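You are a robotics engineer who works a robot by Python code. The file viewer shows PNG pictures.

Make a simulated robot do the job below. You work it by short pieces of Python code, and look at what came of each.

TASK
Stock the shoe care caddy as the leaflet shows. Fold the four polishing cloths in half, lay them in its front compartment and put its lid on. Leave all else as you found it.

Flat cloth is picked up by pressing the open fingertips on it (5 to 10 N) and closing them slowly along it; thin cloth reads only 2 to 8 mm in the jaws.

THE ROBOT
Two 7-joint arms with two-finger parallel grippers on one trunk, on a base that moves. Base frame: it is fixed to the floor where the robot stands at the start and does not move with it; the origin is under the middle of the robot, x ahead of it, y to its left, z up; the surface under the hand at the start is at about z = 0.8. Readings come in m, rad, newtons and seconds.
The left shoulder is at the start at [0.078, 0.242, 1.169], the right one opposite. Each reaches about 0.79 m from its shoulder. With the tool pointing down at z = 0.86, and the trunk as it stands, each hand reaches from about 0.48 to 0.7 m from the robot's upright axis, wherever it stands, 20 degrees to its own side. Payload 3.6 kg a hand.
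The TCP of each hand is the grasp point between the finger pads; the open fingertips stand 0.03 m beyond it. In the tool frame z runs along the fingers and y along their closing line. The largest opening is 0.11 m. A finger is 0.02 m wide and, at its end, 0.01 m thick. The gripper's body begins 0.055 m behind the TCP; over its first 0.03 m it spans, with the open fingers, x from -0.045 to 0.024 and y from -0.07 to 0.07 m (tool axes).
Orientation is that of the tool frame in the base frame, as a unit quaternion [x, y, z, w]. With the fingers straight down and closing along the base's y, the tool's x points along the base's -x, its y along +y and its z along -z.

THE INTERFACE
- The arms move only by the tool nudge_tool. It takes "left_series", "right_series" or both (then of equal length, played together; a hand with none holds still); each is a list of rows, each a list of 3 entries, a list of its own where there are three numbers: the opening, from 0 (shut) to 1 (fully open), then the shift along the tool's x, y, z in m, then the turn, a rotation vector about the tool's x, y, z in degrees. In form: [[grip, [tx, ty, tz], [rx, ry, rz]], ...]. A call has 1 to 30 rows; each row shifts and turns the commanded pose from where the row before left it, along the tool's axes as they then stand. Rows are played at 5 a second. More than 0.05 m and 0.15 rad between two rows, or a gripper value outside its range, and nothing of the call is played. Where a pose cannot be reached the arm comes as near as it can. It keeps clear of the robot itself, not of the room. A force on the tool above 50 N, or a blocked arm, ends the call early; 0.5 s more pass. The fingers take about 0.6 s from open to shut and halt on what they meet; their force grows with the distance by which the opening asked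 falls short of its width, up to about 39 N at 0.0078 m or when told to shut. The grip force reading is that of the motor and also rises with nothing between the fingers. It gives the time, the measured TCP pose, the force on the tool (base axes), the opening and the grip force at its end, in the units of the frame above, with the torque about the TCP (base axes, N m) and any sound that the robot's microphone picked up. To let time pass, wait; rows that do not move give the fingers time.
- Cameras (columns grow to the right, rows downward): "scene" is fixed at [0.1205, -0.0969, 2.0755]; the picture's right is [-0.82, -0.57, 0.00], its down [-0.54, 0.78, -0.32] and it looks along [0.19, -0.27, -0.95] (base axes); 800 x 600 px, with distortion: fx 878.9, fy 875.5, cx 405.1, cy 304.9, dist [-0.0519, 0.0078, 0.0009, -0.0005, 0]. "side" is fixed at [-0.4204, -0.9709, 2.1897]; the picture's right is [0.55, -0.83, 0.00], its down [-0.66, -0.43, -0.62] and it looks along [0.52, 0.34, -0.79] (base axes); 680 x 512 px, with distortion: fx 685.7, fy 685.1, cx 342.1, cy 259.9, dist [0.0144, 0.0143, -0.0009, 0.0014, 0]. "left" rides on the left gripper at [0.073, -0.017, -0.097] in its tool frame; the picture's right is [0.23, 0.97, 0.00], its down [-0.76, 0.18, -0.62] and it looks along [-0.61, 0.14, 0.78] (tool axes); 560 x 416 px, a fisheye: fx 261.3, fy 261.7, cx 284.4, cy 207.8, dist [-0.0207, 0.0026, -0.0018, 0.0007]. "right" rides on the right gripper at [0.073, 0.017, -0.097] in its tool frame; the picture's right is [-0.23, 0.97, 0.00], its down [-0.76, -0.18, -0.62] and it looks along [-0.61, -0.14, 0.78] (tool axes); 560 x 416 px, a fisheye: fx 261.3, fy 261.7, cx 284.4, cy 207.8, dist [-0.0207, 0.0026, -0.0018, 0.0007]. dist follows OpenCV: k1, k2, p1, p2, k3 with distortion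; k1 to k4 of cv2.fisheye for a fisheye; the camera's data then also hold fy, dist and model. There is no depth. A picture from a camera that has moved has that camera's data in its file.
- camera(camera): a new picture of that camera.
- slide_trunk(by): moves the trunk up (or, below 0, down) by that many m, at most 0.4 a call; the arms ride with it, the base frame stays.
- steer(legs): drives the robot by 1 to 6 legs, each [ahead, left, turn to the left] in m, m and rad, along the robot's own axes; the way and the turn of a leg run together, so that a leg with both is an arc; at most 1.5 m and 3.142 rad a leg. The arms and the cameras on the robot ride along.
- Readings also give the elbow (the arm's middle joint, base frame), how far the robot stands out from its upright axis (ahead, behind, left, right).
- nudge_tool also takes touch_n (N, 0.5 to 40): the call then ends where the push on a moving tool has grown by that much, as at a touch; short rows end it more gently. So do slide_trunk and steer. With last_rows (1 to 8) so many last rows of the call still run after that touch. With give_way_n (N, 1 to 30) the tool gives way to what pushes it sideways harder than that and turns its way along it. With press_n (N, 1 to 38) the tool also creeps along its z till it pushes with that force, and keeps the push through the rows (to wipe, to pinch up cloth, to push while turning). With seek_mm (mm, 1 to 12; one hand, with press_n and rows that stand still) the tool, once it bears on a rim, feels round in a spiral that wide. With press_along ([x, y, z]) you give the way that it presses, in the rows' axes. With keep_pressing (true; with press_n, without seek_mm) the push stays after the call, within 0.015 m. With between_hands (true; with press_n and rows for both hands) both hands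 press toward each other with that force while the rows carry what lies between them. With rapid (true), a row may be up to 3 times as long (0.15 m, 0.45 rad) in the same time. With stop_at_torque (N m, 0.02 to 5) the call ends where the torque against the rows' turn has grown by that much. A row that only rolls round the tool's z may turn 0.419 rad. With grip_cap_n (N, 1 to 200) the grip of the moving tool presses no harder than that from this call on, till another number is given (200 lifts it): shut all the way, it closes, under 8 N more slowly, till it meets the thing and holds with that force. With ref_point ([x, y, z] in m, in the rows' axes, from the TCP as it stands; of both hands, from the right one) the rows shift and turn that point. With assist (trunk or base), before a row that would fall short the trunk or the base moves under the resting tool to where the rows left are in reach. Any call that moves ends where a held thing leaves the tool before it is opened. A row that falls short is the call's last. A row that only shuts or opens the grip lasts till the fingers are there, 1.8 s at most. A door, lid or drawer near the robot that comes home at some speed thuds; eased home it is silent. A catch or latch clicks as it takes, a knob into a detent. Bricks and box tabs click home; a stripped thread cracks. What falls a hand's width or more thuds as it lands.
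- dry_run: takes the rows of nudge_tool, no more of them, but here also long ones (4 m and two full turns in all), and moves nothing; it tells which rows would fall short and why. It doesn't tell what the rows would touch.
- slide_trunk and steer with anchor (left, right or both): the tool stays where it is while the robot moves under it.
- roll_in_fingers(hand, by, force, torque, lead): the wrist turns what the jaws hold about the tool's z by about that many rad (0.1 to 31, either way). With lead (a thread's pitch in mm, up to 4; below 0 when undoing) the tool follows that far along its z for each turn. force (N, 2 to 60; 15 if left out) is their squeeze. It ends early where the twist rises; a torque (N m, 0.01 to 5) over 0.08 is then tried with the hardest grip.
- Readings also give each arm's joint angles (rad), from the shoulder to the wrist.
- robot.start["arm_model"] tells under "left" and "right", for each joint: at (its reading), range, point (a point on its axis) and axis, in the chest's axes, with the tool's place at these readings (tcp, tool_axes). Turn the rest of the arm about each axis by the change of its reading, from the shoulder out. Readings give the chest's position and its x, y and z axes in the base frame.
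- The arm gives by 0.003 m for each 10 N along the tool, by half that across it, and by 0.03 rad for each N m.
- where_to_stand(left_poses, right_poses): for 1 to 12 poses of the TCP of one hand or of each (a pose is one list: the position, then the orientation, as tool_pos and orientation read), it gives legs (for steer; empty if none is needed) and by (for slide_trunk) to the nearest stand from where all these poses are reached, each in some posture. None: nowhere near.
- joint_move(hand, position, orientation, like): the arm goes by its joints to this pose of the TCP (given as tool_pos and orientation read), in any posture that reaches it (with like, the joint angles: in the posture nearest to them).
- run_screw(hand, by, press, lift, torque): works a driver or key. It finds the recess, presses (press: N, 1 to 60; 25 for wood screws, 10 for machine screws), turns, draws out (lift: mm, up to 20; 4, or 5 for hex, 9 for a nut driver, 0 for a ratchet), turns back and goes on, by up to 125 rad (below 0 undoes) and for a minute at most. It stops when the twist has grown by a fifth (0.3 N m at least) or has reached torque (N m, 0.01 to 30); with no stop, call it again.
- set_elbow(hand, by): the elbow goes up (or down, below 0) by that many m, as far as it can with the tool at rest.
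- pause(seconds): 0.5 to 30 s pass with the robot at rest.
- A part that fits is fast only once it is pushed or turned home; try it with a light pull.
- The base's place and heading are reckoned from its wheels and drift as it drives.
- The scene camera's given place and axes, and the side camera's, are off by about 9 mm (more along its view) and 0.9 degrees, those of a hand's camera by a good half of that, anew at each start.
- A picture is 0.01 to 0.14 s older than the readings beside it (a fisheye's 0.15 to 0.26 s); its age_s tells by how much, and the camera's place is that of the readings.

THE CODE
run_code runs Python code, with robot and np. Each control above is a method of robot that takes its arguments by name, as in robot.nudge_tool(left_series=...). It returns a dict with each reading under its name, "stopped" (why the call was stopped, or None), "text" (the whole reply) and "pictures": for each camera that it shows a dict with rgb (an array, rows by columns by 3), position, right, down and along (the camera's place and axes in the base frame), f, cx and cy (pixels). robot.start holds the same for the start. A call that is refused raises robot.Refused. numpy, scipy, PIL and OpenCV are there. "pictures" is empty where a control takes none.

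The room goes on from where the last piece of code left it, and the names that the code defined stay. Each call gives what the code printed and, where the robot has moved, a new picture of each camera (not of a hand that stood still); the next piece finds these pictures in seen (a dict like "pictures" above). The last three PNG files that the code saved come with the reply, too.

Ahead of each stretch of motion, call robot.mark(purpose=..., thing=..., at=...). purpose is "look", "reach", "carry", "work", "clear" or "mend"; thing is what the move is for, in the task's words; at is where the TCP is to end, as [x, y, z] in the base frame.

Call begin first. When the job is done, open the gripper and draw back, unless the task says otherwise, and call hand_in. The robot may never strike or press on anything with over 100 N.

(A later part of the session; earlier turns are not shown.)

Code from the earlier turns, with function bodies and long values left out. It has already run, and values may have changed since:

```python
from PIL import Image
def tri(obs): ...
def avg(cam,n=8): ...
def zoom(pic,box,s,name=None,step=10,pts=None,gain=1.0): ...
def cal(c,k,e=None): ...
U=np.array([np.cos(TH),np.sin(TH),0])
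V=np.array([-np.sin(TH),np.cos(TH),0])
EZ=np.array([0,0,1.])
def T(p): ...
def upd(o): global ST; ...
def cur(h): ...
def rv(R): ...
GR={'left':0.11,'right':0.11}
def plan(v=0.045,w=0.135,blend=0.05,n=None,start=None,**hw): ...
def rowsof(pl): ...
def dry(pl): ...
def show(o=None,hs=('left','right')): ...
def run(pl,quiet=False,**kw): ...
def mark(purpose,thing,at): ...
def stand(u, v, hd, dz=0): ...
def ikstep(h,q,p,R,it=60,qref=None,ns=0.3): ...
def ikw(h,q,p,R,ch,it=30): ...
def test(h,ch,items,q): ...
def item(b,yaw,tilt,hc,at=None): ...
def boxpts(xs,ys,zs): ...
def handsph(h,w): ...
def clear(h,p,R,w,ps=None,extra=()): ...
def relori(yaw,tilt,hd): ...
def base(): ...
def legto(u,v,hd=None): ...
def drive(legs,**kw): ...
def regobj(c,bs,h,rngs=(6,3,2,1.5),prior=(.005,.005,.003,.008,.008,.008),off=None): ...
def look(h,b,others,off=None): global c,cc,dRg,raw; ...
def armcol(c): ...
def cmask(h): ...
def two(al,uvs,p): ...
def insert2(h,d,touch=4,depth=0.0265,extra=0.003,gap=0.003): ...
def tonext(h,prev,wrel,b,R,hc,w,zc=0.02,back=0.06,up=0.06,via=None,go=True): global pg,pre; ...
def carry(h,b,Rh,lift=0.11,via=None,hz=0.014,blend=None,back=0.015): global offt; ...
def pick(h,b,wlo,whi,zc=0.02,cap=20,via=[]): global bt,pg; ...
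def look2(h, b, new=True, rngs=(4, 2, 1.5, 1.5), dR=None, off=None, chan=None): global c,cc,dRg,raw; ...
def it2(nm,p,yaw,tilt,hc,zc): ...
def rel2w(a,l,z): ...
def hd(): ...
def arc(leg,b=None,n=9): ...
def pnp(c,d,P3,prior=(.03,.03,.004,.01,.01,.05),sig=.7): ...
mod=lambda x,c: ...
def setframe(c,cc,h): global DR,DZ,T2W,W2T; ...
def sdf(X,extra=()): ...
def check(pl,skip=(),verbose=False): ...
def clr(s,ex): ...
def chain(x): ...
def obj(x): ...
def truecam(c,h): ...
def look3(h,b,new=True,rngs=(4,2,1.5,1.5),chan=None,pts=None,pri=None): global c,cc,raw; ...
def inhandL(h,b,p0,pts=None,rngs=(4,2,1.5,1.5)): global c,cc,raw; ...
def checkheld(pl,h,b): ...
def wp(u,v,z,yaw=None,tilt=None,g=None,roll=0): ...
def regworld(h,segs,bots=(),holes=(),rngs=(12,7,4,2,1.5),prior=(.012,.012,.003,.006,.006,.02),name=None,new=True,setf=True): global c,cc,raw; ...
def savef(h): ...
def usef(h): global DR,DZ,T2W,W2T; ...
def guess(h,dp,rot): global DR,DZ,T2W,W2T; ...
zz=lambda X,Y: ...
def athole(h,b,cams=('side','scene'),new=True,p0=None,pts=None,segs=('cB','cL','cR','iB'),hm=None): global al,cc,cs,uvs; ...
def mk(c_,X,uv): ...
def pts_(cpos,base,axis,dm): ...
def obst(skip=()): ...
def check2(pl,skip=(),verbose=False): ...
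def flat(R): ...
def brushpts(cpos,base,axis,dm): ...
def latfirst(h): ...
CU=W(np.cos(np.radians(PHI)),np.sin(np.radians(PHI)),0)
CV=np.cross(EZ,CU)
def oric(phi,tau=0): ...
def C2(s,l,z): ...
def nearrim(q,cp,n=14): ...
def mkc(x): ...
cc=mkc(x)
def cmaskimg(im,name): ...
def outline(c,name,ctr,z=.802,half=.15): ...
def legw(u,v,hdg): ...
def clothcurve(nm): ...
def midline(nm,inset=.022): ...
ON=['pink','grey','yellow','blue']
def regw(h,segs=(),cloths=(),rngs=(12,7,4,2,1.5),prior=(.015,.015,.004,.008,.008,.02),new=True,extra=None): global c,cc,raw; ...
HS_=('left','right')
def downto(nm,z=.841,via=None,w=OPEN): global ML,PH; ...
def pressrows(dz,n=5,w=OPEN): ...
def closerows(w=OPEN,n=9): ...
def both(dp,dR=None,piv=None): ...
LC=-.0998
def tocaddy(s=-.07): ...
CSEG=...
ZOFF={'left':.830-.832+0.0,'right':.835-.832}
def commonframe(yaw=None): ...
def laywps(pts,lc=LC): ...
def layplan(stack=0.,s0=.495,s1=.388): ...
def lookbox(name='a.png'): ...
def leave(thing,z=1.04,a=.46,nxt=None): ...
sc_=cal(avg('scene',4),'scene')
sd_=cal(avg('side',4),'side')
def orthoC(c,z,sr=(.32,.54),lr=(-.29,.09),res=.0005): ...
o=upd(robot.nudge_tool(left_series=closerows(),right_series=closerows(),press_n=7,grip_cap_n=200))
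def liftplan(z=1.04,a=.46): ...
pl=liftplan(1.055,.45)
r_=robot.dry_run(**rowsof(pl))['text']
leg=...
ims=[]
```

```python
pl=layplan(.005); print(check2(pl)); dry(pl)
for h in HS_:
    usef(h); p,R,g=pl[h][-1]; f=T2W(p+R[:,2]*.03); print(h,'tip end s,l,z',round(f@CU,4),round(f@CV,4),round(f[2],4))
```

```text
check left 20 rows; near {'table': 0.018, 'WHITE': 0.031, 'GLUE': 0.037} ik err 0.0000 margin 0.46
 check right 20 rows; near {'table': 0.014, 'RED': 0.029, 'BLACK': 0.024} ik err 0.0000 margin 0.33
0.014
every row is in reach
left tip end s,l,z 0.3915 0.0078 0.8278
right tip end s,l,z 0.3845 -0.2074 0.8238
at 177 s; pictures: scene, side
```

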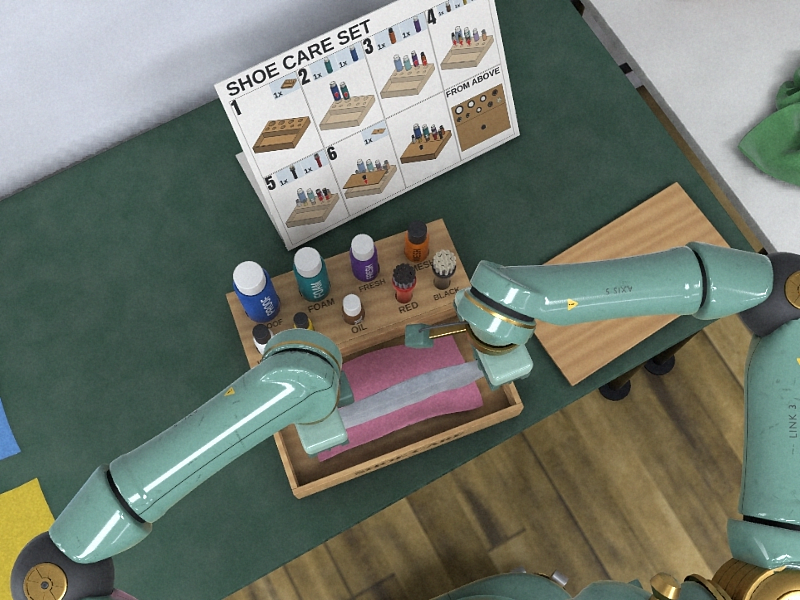

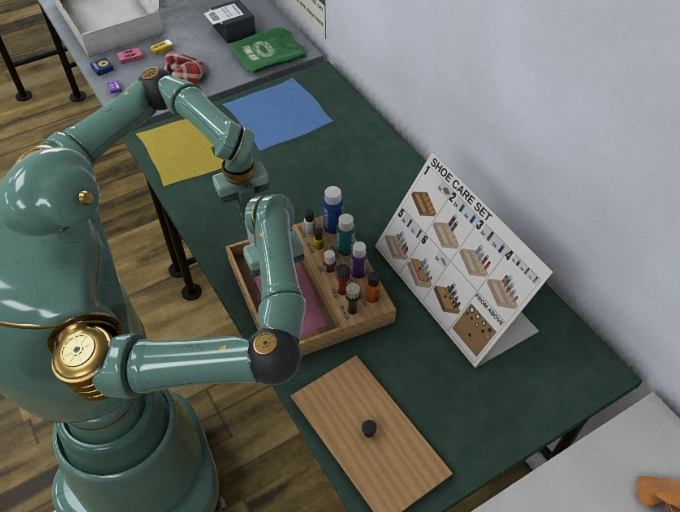

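```python
CF=commonframe(-.5); pl=layplan(.005); c_=check2(pl); r_=robot.dry_run(**rowsof(pl))['text']; print(r_)
for h in HS_:
    usef(h); p,R,g=pl[h][-1]; f=T2W(p+R[:,2]*.03); print(h,'tip end s,l,z',round(f@CU,4),round(f@CV,4),round(f[2],4))
if c_>.01 and 'every row' in r_:
    mark('carry','grey polishing cloth',pl['right'][-1][0]); run(pl); lookbox()
```

```text
spacing 0.2097 mid s,l 0.3897 -0.1053 yaw -0.5
 check left 20 rows; near {'table': 0.018, 'WHITE': 0.032} ik err 0.0000 margin 0.45
 check right 20 rows; near {'table': 0.014, 'RED': 0.025, 'BLACK': 0.023} ik err 0.0000 margin 0.33
every row is in reach
left tip end s,l,z 0.3887 0.0077 0.8278
right tip end s,l,z 0.3871 -0.2074 0.8238
t 180.8 stopped: None
  | left joints allow a turn about the tool's z of: [3.491, -2.443]
  | right joints allow a turn about the tool's z of: [3.665, -3.316]
  left T [ 0.3621 -0.0547  0.8508] F [-0.7, -0.8, 0.5] Tq [-0.02, 0.08, -0.02] w 0.0023 gf 37.7 elb [0.3   0.24  1.069] q [1.344, 0.59, -1.632, 2.063, 1.398, -1.777, 0.524]
  right T [ 0.3356 -0.2632  0.8558] F [0.8, 0.7, 0.1] Tq [0.08, 0.01, 0.02] w 0.0023 gf 39.0 elb [ 0.207 -0.525  1.115] q [1.545, 0.543, -1.838, 2.049, -2.681, 1.593, -0.417]
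  err left [-0.0003  0.0008 -0.0007] [ 0.23  0.13 -0.1 ]
  err right [ 0.0009  0.0002 -0.0007] [-0.14  0.06 -0.09]
at 181 s; pictures: scene, right, left, side, a.png
```

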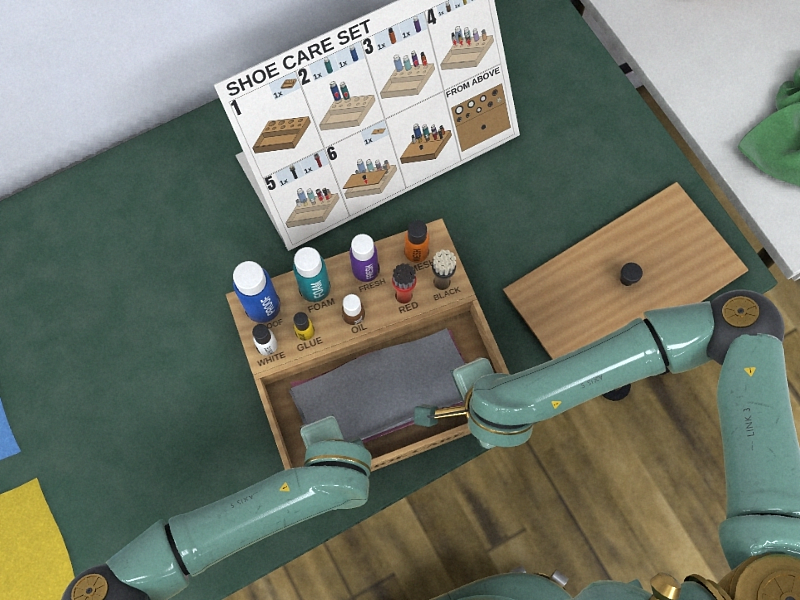

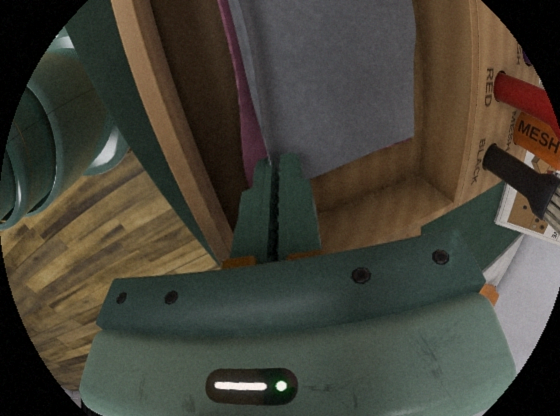

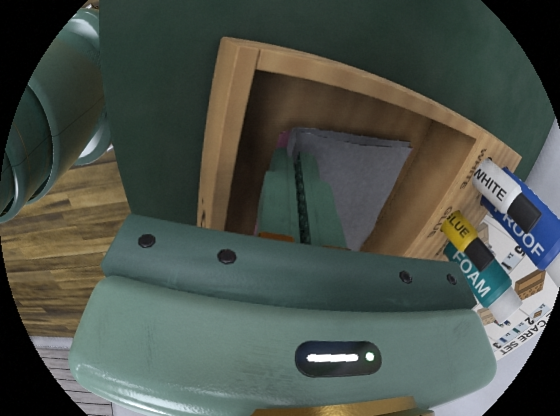

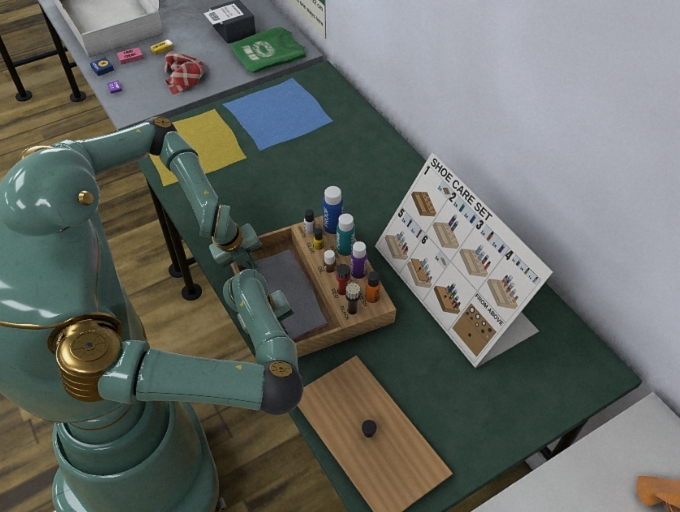

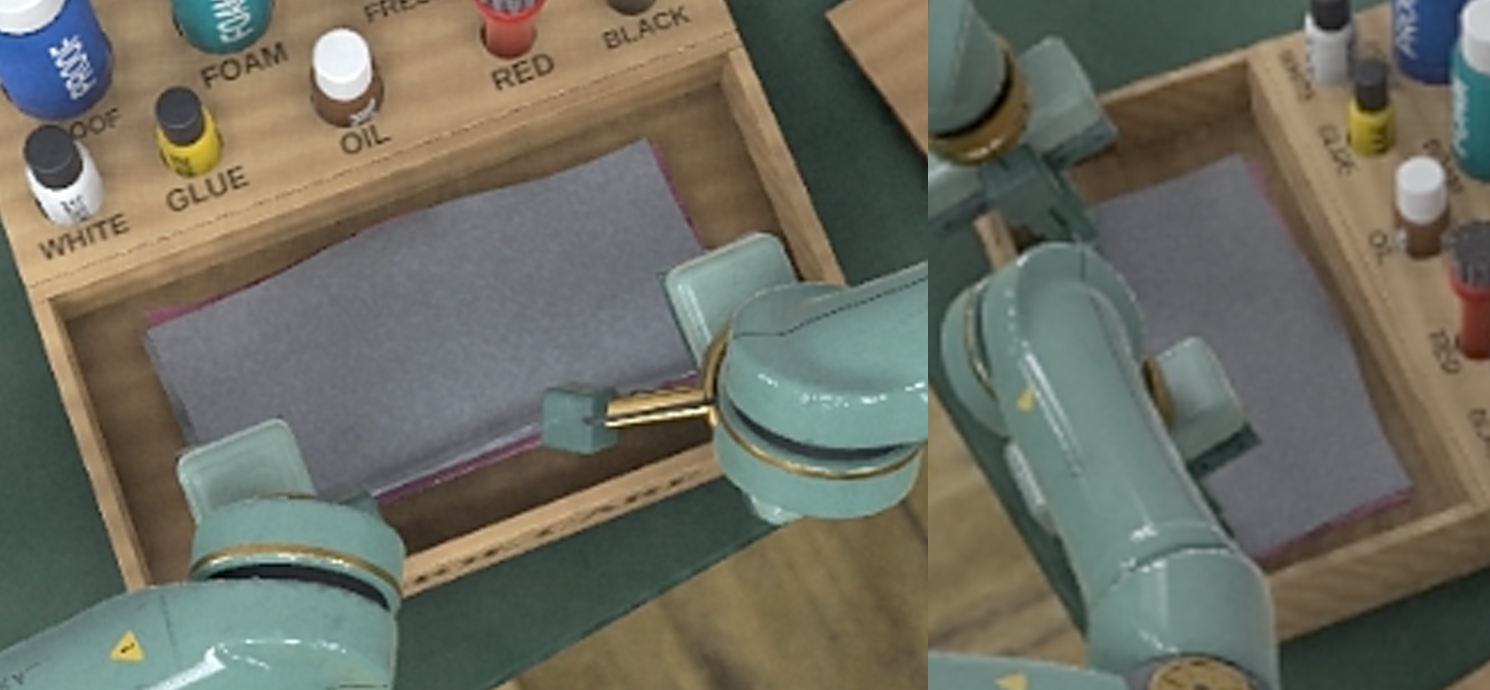

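```python
pl=leave('grey',z=1.02); c_=check2(pl)
mark('clear','grey polishing cloth',pl['right'][-1][0]); run(pl)
def stackview():
    global cam_left,cam_right,sc_,sd_
    for h in HS_:
        usef(h); regw(h,CSEG,ON); globals()['cam_'+h]=cc
    sc_=cal(avg('scene',4),'scene'); sd_=cal(avg('side',4),'side')
    Image.fromarray(np.vstack([np.hstack([orthoC(cam_left,.818),orthoC(cam_right,.818)]),np.hstack([orthoC(sc_,.818),orthoC(sd_,.818)])])).save('a.png')
stackview()
```

```text
check left 9 rows; near {'table': 0.018} ik err 0.0000 margin 0.35
 check right 9 rows; near {'table': 0.014} ik err 0.0000 margin 0.22
t 183.5 stopped: None
  | left joints allow a turn about the tool's z of: [4.014, -3.316]
  | right joints allow a turn about the tool's z of: [4.363, -2.094]
  left T [ 0.3844 -0.0652  1.0206] F [-0.1, -0.2, -0.1] Tq [0.03, -0.01, 0.0] w 0.0504 gf 0.0 elb [0.326 0.218 1.186] q [1.765, 0.529, -1.496, 1.848, 2.299, -2.023, 0.424]
  right T [ 0.3515 -0.2708  1.0201] F [-0.3, 0.0, 0.1] Tq [-0.02, -0.03, -0.01] w 0.05 gf 0.0 elb [ 0.211 -0.525  1.212] q [1.869, 0.545, -1.623, 1.862, -2.053, 1.885, -0.859]
  err left [ 0.0004 -0.0001  0.0006] [-0.26 -0.01  0.27]
  err right [-0.0005 -0.0002  0.0001] [ 0.16 -0.05  0.27]
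 reg left step [-0.001   0.002  -0.0006] med 0.14 105 | true TCP [ 0.398  -0.054   1.0253] true-told [0.0136 0.0112 0.0047] DR [-0.12  1.04  0.8 ] base [-0.0725 -0.0925]
 reg right step [-0.0004 -0.0007  0.0004] med 0.17 132 | true TCP [ 0.3614 -0.2663  1.0162] true-told [ 0.0099  0.0044 -0.0039] DR [-0.78  0.52  1.22] base [-0.0803 -0.1021]
at 183 s; pictures: scene, right, left, side, a.png
```

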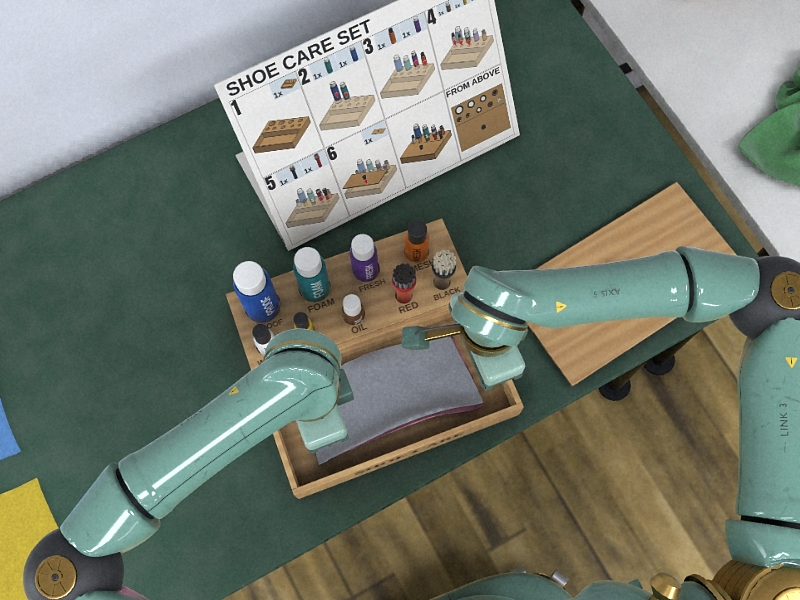

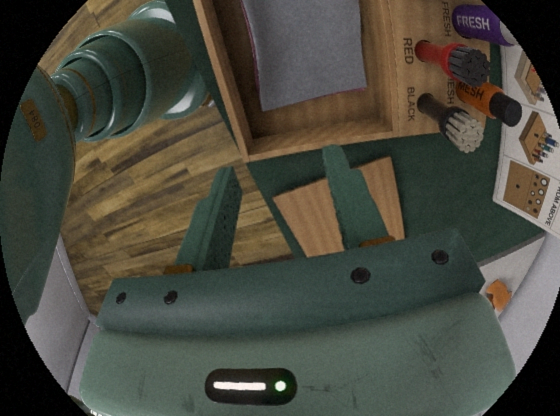

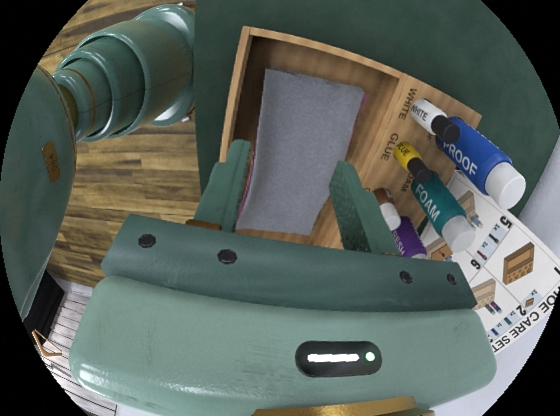

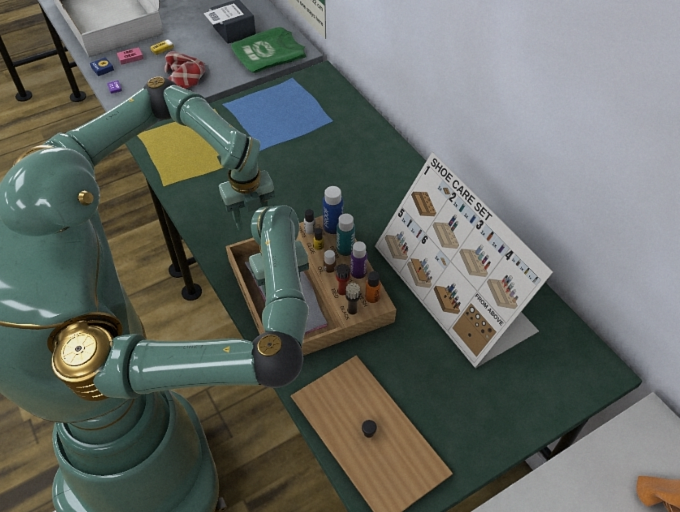

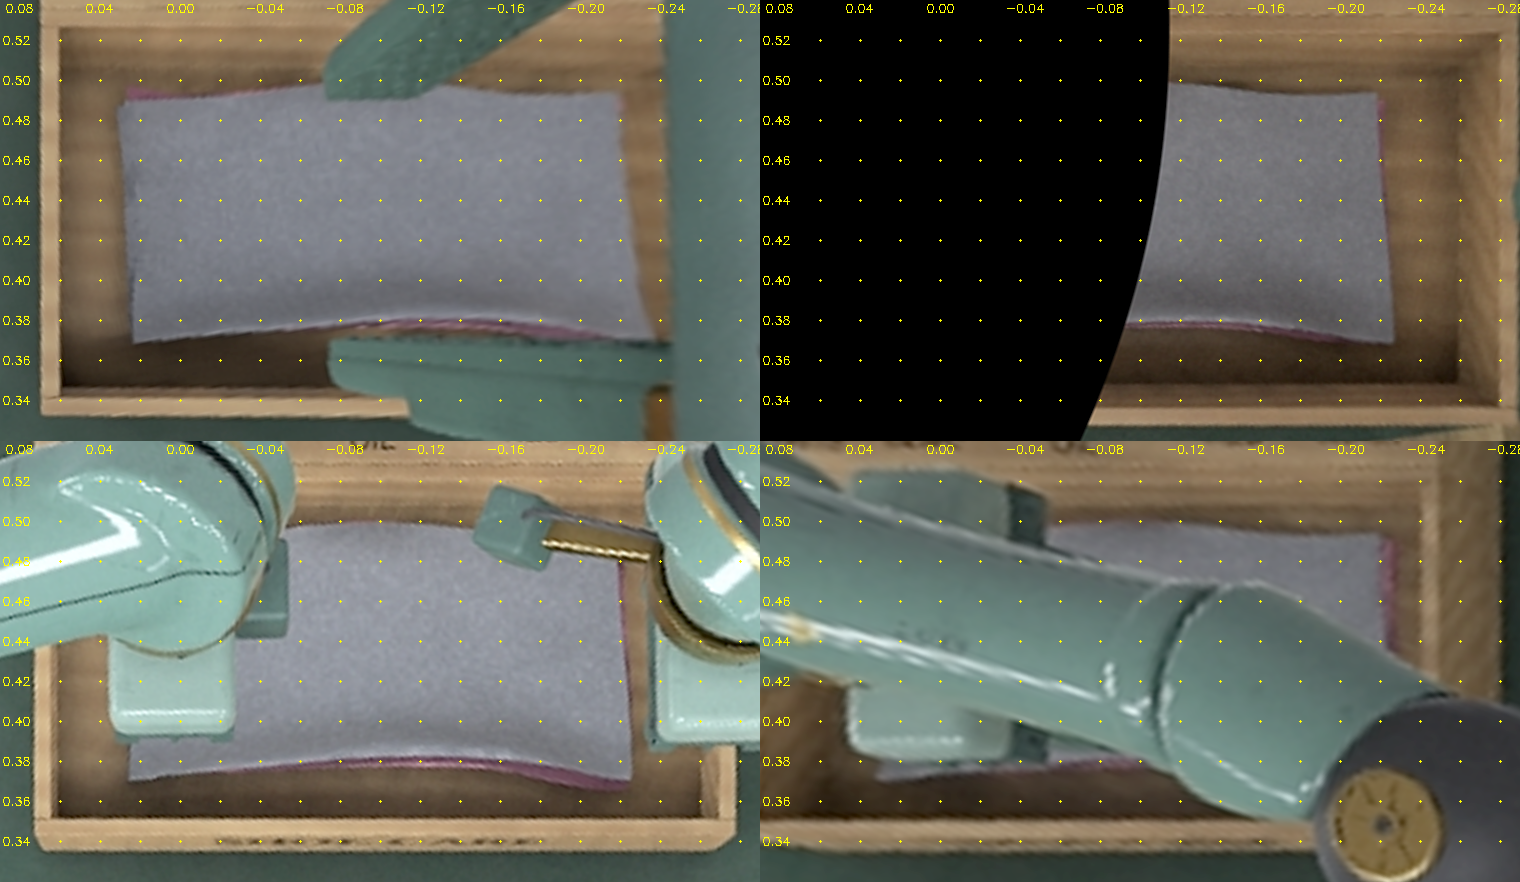

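```python
a=zoom(cam_left,(225,55,375,250),4.5,None,10,None,1.4); b=zoom(cam_right,(225,0,385,195),4.5,None,10,None,1.6)
Image.fromarray(np.hstack([a,b])).save('a.png'); print(T(cam_left['position']),T(cam_right['position']))
```

```text
[0.3883 0.0205 1.1259] [ 0.3881 -0.1956  1.1123]
at 183 s; pictures: a.png
```

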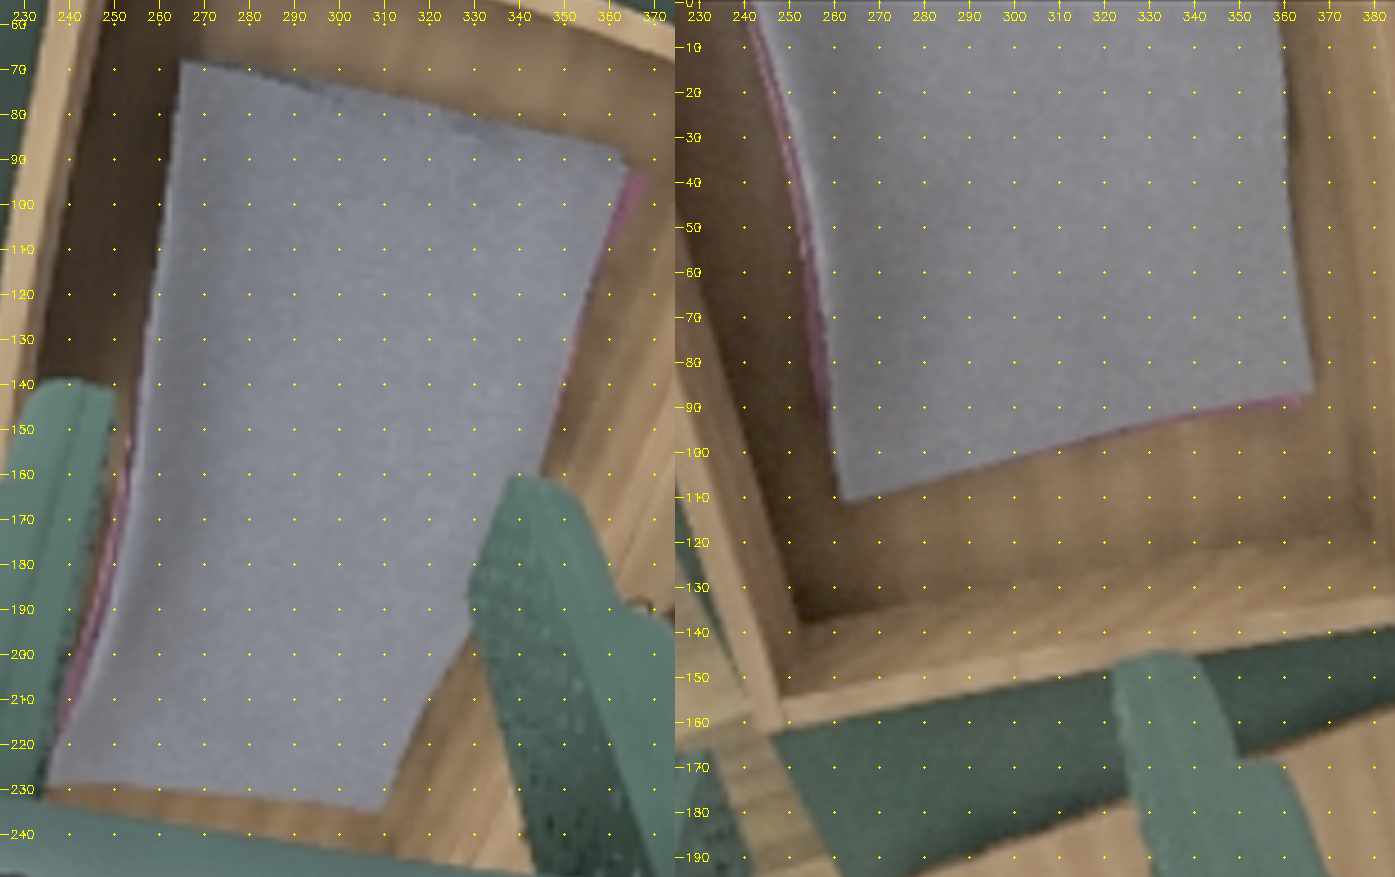

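```python
ML=midline('yellow',.02); d=ML['left']-ML['right']; PH=np.degrees(np.arctan2(d@V,d@U))-90; print({h:T(ML[h]) for h in ML},PH)
legs=[]
for h in HS_: usef(h); legs.append(legw(-.025,.487,PH))
leg=[float(x) for x in np.mean(legs,0)]; print(leg,arc(leg)[::2].round(3))
mark('reach','yellow polishing cloth',ML['right']+EZ*.04); drive([leg])
ims=[]
for h in HS_: usef(h); ims.append(regw(h,['tabF','tabB','cL','iL'],ON))
Image.fromarray(np.vstack(ims)).save('b.png'); lookbox()
```

```text
{'left': array([0.4399, 0.5696, 0.8   ]), 'right': array([0.4273, 0.3557, 0.8   ])} -3.3559911394124384
[-0.005772733043573232, 0.5866668339519134, 0.07813092816605338] [[-0.087 -0.097 -8.842]
 [-0.067  0.048 -7.723]
 [-0.05   0.194 -6.604]
 [-0.036  0.34  -5.485]
 [-0.025  0.486 -4.366]]
t 187.2 stopped: None
  left T [0.4424 0.5502 1.0203] F [0.0, -0.1, -0.2] Tq [0.01, 0.01, 0.0] w 0.0504 gf 0.2 elb [0.365 0.83  1.186] q [1.765, 0.529, -1.496, 1.85, 2.297, -2.023, 0.424]
  right T [0.424  0.3426 1.0204] F [0.0, -0.3, 0.6] Tq [0.02, 0.0, -0.01] w 0.05 gf 0.1 elb [0.3   0.08  1.212] q [1.869, 0.545, -1.623, 1.864, -2.054, 1.885, -0.857]
 base [-0.0226  0.4838  0.    ] -4.6 [0.2332, 0.4214, 1.1767] [0.52, 0.29, 0.43, 0.44]
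 reg left step [-0.0119 -0.0016  0.0016] med 0.22 181 | true TCP [0.4379 0.5615 1.0263] true-told [-0.0045  0.0112  0.006 ] DR [-0.2  -0.47  0.71] base [-0.0262  0.4892]
 reg right step [0.0021 0.0015 0.0044] med 0.2 97 | true TCP [0.4222 0.3497 1.0212] true-told [-0.0018  0.0072  0.0008] DR [-0.74  0.88  1.1 ] base [-0.027   0.4823]
at 187 s; pictures: scene, right, left, side, b.png, a.png
```

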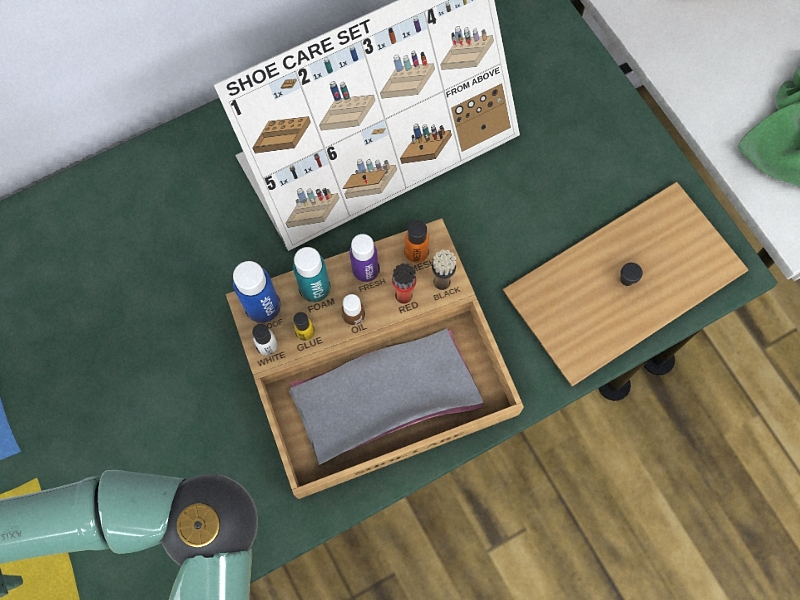

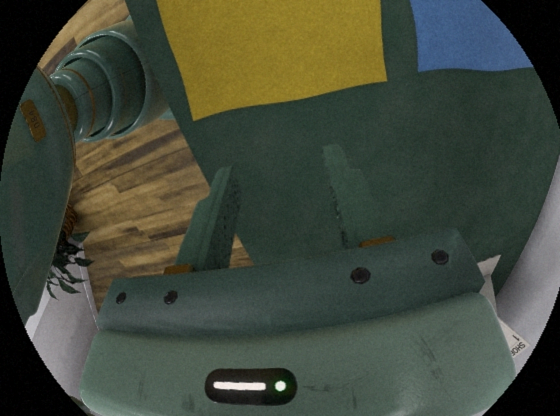

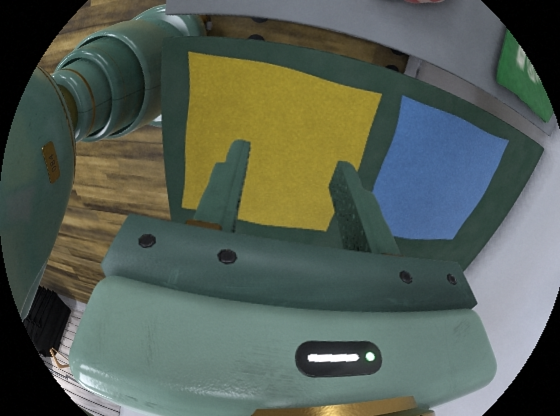

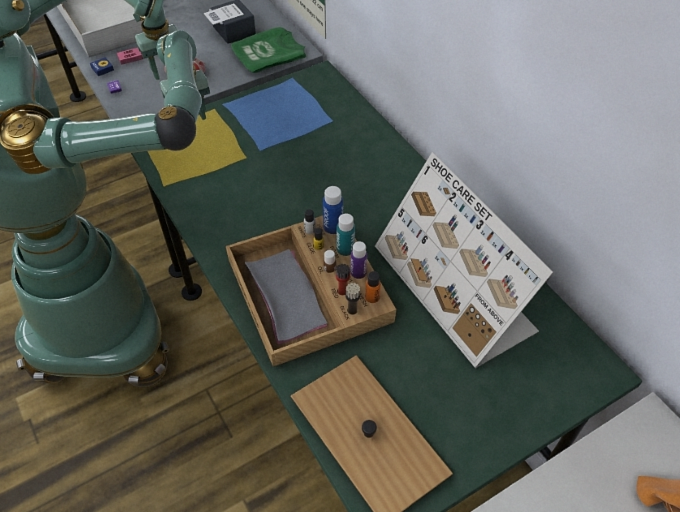

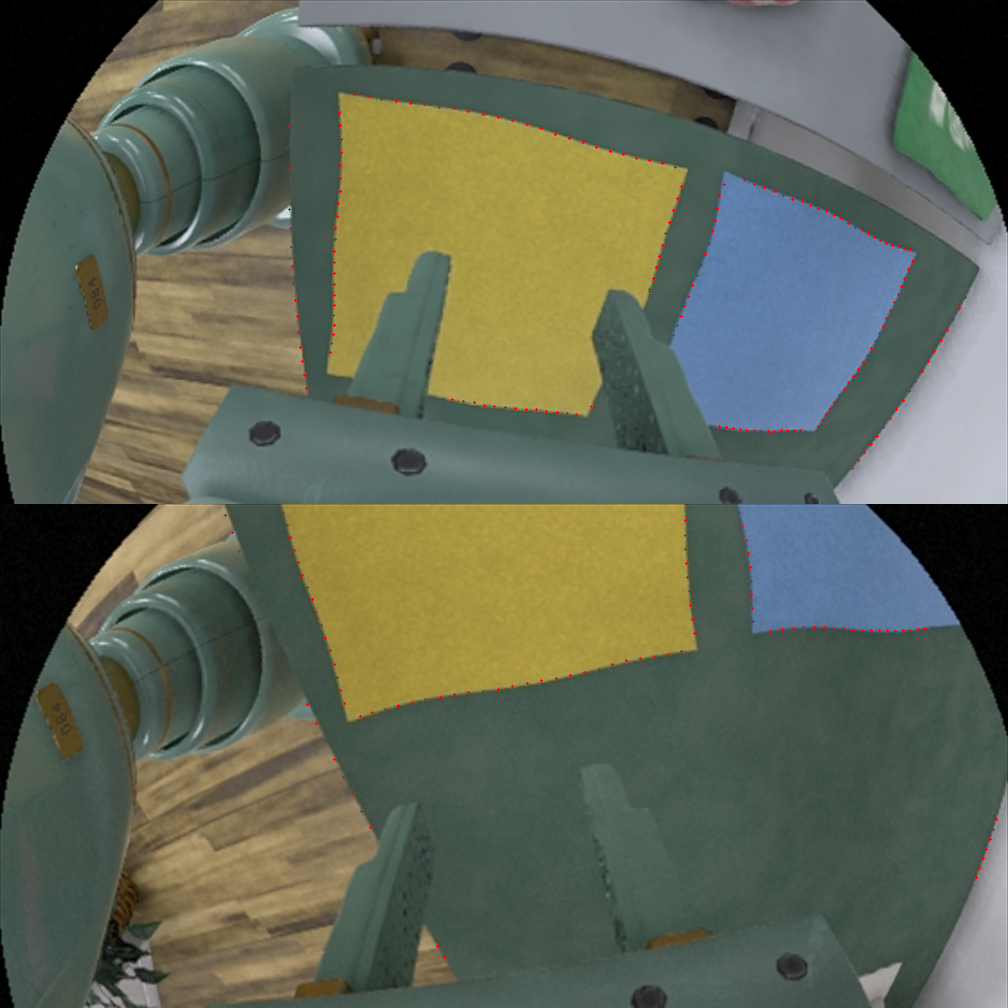

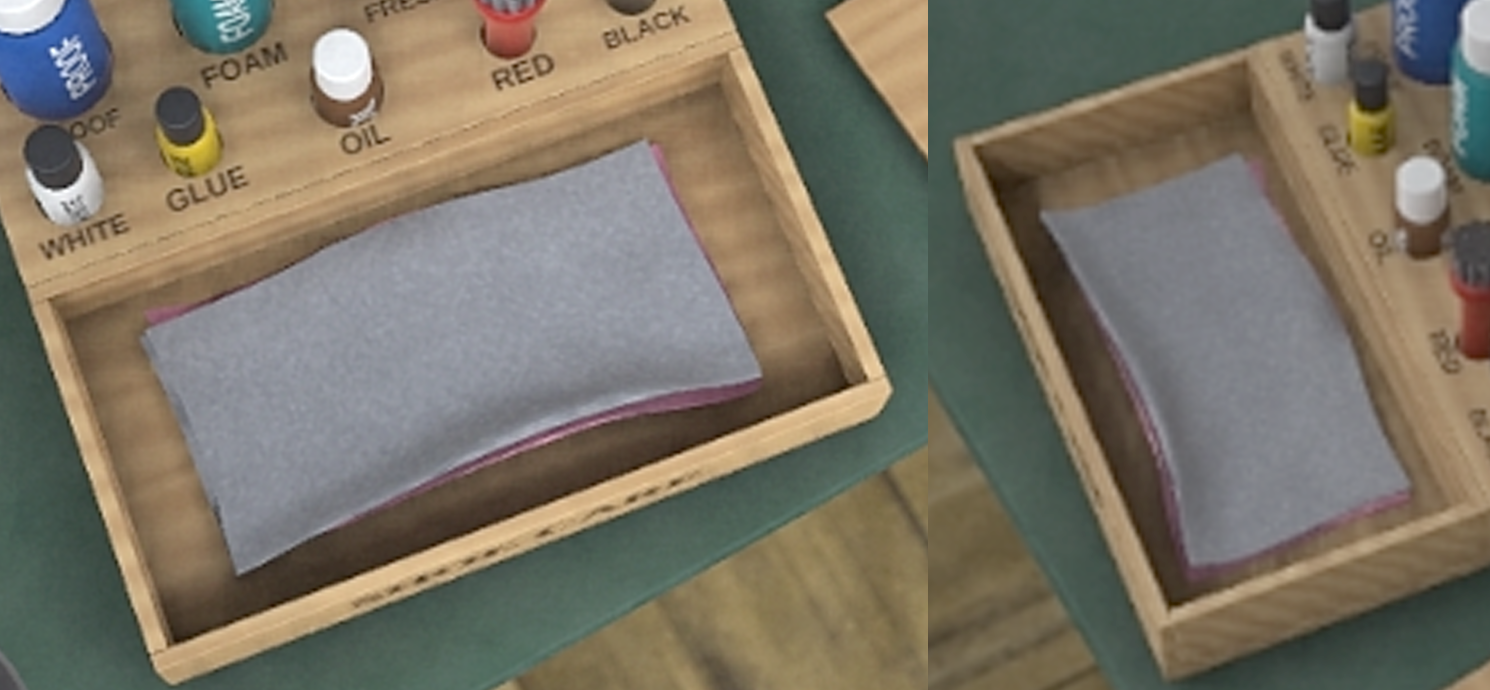

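```python
sd_=cal(avg('side',4),'side'); sc_=cal(avg('scene',4),'scene')
def fromlook(a,b): return (245-.5+(a[0]+.5)/3.2,285-.5+(a[1]+.5)/3.2),(220-.5+(b[0]-928+.5)/4.5,215-.5+(b[1]+.5)/4.5)
for nm,a,b in[('FL',(238,574),(1041,213)),('FR',(762,377),(1191,567)),('BR',(646,139),(1410,489)),('BL',(144,333),(1241,154)),('pinkBL',(147,311),(1260,160)),('pinkBR',(657,143),(1411,498)),('rimFL',(160,668),(955,142)),('rimFR',(888,385),(1161,625))]:
    p,q=fromlook(a,b); X,r=tri([(sc_,np.array(p)),(sd_,np.array(q))]); print(nm,round(X@CU,4),round(X@CV,4),round(X[2],4),r)
pl=downto('yellow'); print(check2(pl)); dry(pl)
```

```text
FL 0.37 0.0249 0.8254 [array([-0.1, -0.3]), array([-0.2,  0.1])]
FR 0.3694 -0.2241 0.8233 [array([-0. , -0.1]), array([-0.,  0.])]
BR 0.4942 -0.2188 0.8141 [array([0.1, 0.3]), array([ 0.2, -0.1])]
BL 0.4906 0.0291 0.8148 [array([-0.1, -0.3]), array([-0.2,  0.1])]
pinkBL 0.5008 0.0246 0.8098 [array([0., 0.]), array([ 0., -0.])]
pinkBR 0.4921 -0.2232 0.8121 [array([-0.1, -0.2]), array([-0.1,  0.1])]
rimFL 0.3381 0.0679 0.8558 [array([0.1, 0.2]), array([ 0.1, -0. ])]
rimFR 0.3402 -0.269 0.8554 [array([0.1, 0.2]), array([ 0.2, -0.1])]
 check left 6 rows; near {'table': 0.008} ik err 0.0000 margin 0.62
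 check right 6 rows; near {'table': 0.008} ik err 0.0000 margin 0.65
0.008
every row is in reach
at 187 s; pictures: scene, side
```

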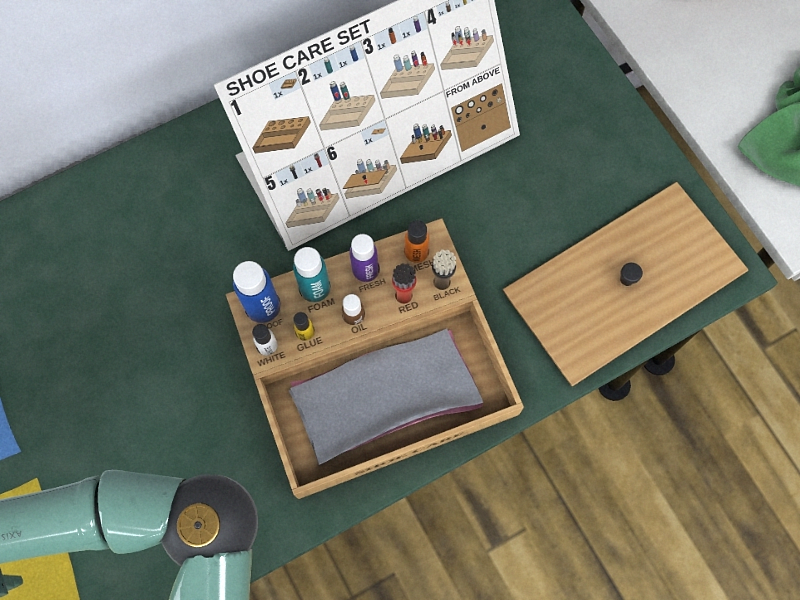

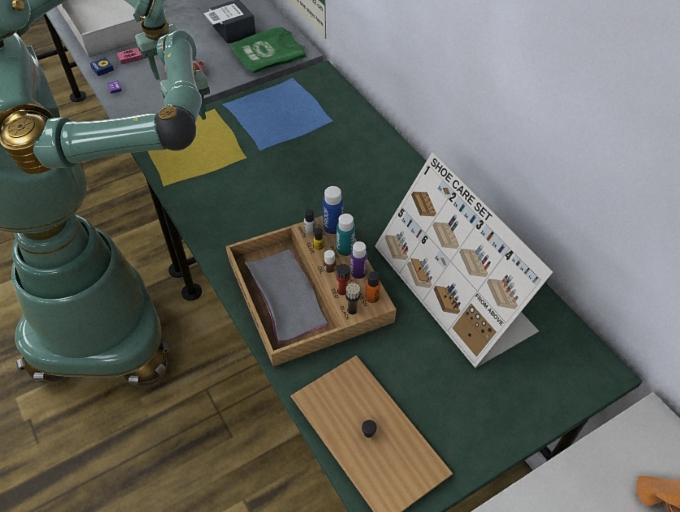

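```python
mark('reach','yellow polishing cloth',pl['right'][-1][0]); run(pl)
ims=[]
for h in HS_: usef(h); ims.append(regw(h,['tabF','tabB'],ON)); print(h,'off',T(T2W(cur(h)[0])-ML[h]))
Image.fromarray(np.vstack(ims)).save('a.png')
```

```text
t 188.9 stopped: None
  | left joints allow a turn about the tool's z of: [3.316, -2.793]
  | right joints allow a turn about the tool's z of: [4.189, -2.443]
  left T [0.4437 0.5589 0.8346] F [0.1, -0.1, 0.1] Tq [0.01, 0.02, 0.01] w 0.0504 gf 0.1 elb [0.346 0.828 1.066] q [1.339, 0.518, -1.543, 1.735, 1.763, -1.765, 0.213]
  right T [0.4289 0.3489 0.8399] F [-0.1, -0.3, 0.1] Tq [0.03, -0.01, 0.0] w 0.05 gf 0.1 elb [0.304 0.096 1.108] q [1.517, 0.487, -1.759, 1.733, -2.265, 1.557, -0.738]
  err left [-0.0008  0.0005 -0.0004] [-0.18 -0.06 -0.14]
  err right [-0.0003  0.0005 -0.0003] [-0.13  0.31  0.09]
 reg left step [ 0.0005 -0.0005  0.0007] med 0.18 72 | true TCP [0.4392 0.5695 0.8413] true-told [-0.0045  0.0106  0.0067] DR [-0.25 -0.37  0.59] base [-0.0262  0.4895]
left off [-0.0006 -0.0001  0.0413]
 reg right step [-0.0019 -0.0008  0.0001] med 0.26 50 | true TCP [0.425  0.3549 0.8412] true-told [-0.0039  0.006   0.0013] DR [-0.93  1.08  1.16] base [-0.0291  0.4806]
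right off [-0.0023 -0.0008  0.0412]
at 189 s; pictures: scene, right, left, side, a.png
```

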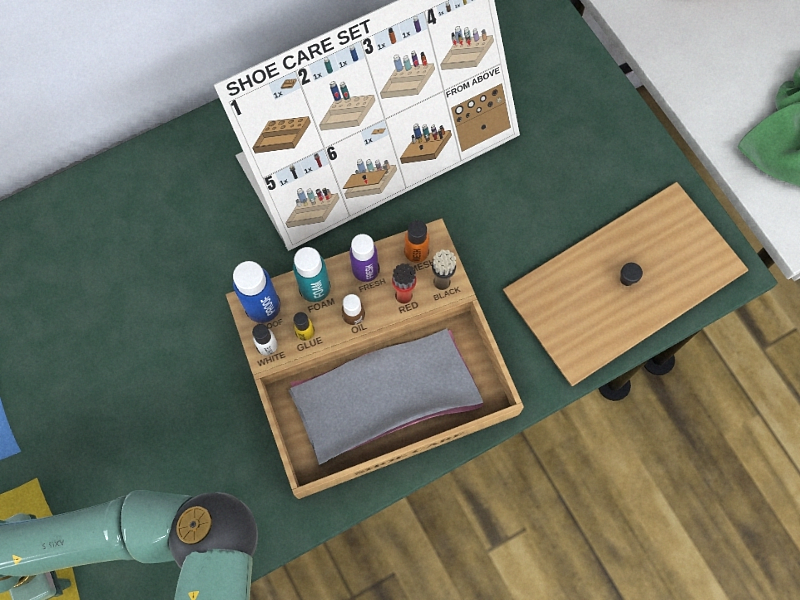

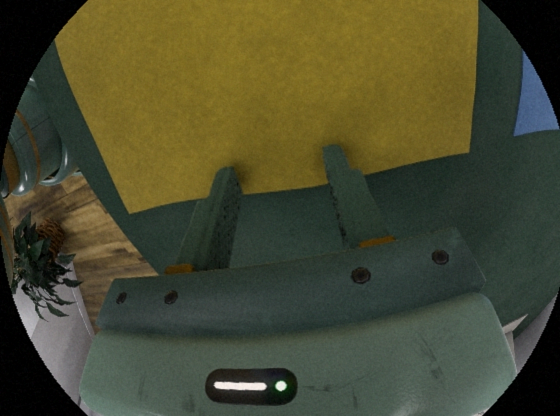

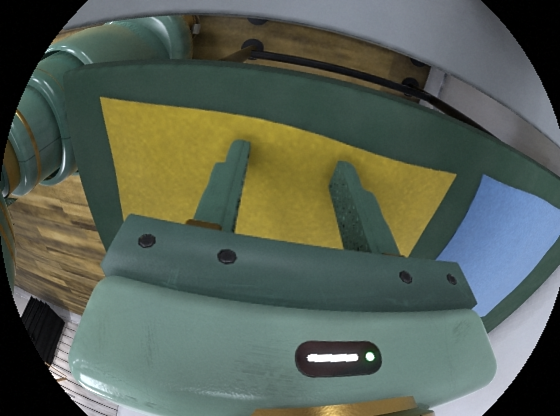

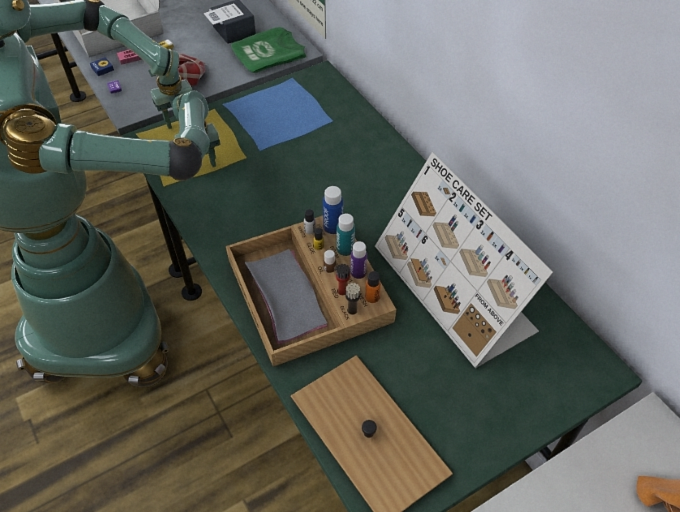

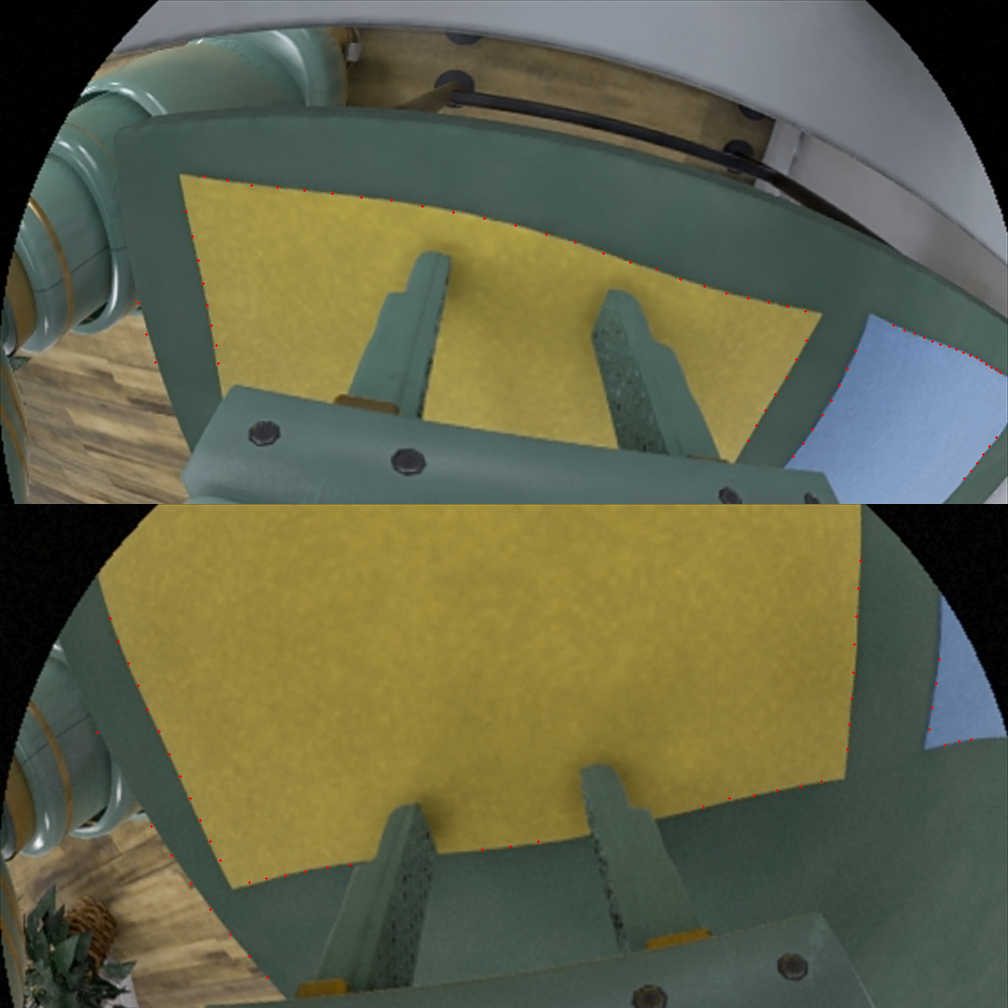

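```python
mark('work','yellow polishing cloth',ML['right']+EZ*.033)
o=upd(robot.nudge_tool(**pressrows(.006),press_n=7)); show(o)
if min(o[h+'_ft_force'][2] for h in HS_)>4 and not o['stopped']:
    o=upd(robot.nudge_tool(left_series=closerows(),right_series=closerows(),press_n=7,grip_cap_n=200)); GR['left']=GR['right']=0.; show(o)
for h in HS_: usef(h); print(h,'off',T(T2W(cur(h)[0])-ML[h]))
```

```text
t 190.4 stopped: None
  | left joints allow a turn about the tool's z of: [3.142, -2.793]
  | right joints allow a turn about the tool's z of: [4.189, -2.443]
  left T [0.4445 0.5591 0.83  ] F [-1.4, 0.4, 5.2] Tq [0.04, 0.02, 0.02] w 0.0504 gf 0.0 elb [0.345 0.827 1.063] q [1.328, 0.515, -1.543, 1.721, 1.751, -1.756, 0.201]
  right T [0.4299 0.3492 0.8348] F [-4.2, -0.5, 6.6] Tq [-0.02, 0.1, -0.02] w 0.0498 gf 0.1 elb [0.304 0.098 1.104] q [1.506, 0.48, -1.761, 1.716, -2.267, 1.545, -0.74]
t 194.4 stopped: None
  | left joints allow a turn about the tool's z of: [3.142, -2.793]
  | right joints allow a turn about the tool's z of: [4.189, -2.443]
  left T [0.445  0.559  0.8299] F [-0.2, 1.0, 7.7] Tq [0.04, -0.01, 0.02] w 0.0023 gf 39.2 elb [0.345 0.827 1.063] q [1.33, 0.511, -1.545, 1.717, 1.751, -1.756, 0.204]
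  right T [0.4309 0.3498 0.8349] F [-1.0, -0.8, 8.3] Tq [-0.06, 0.04, 0.01] w 0.0023 gf 39.2 elb [0.304 0.098 1.104] q [1.506, 0.48, -1.761, 1.717, -2.272, 1.539, -0.74]
left off [0.0006 0.     0.0366]
right off [-0.0003  0.0001  0.0362]
at 194 s; pictures: scene, right, left, side
```

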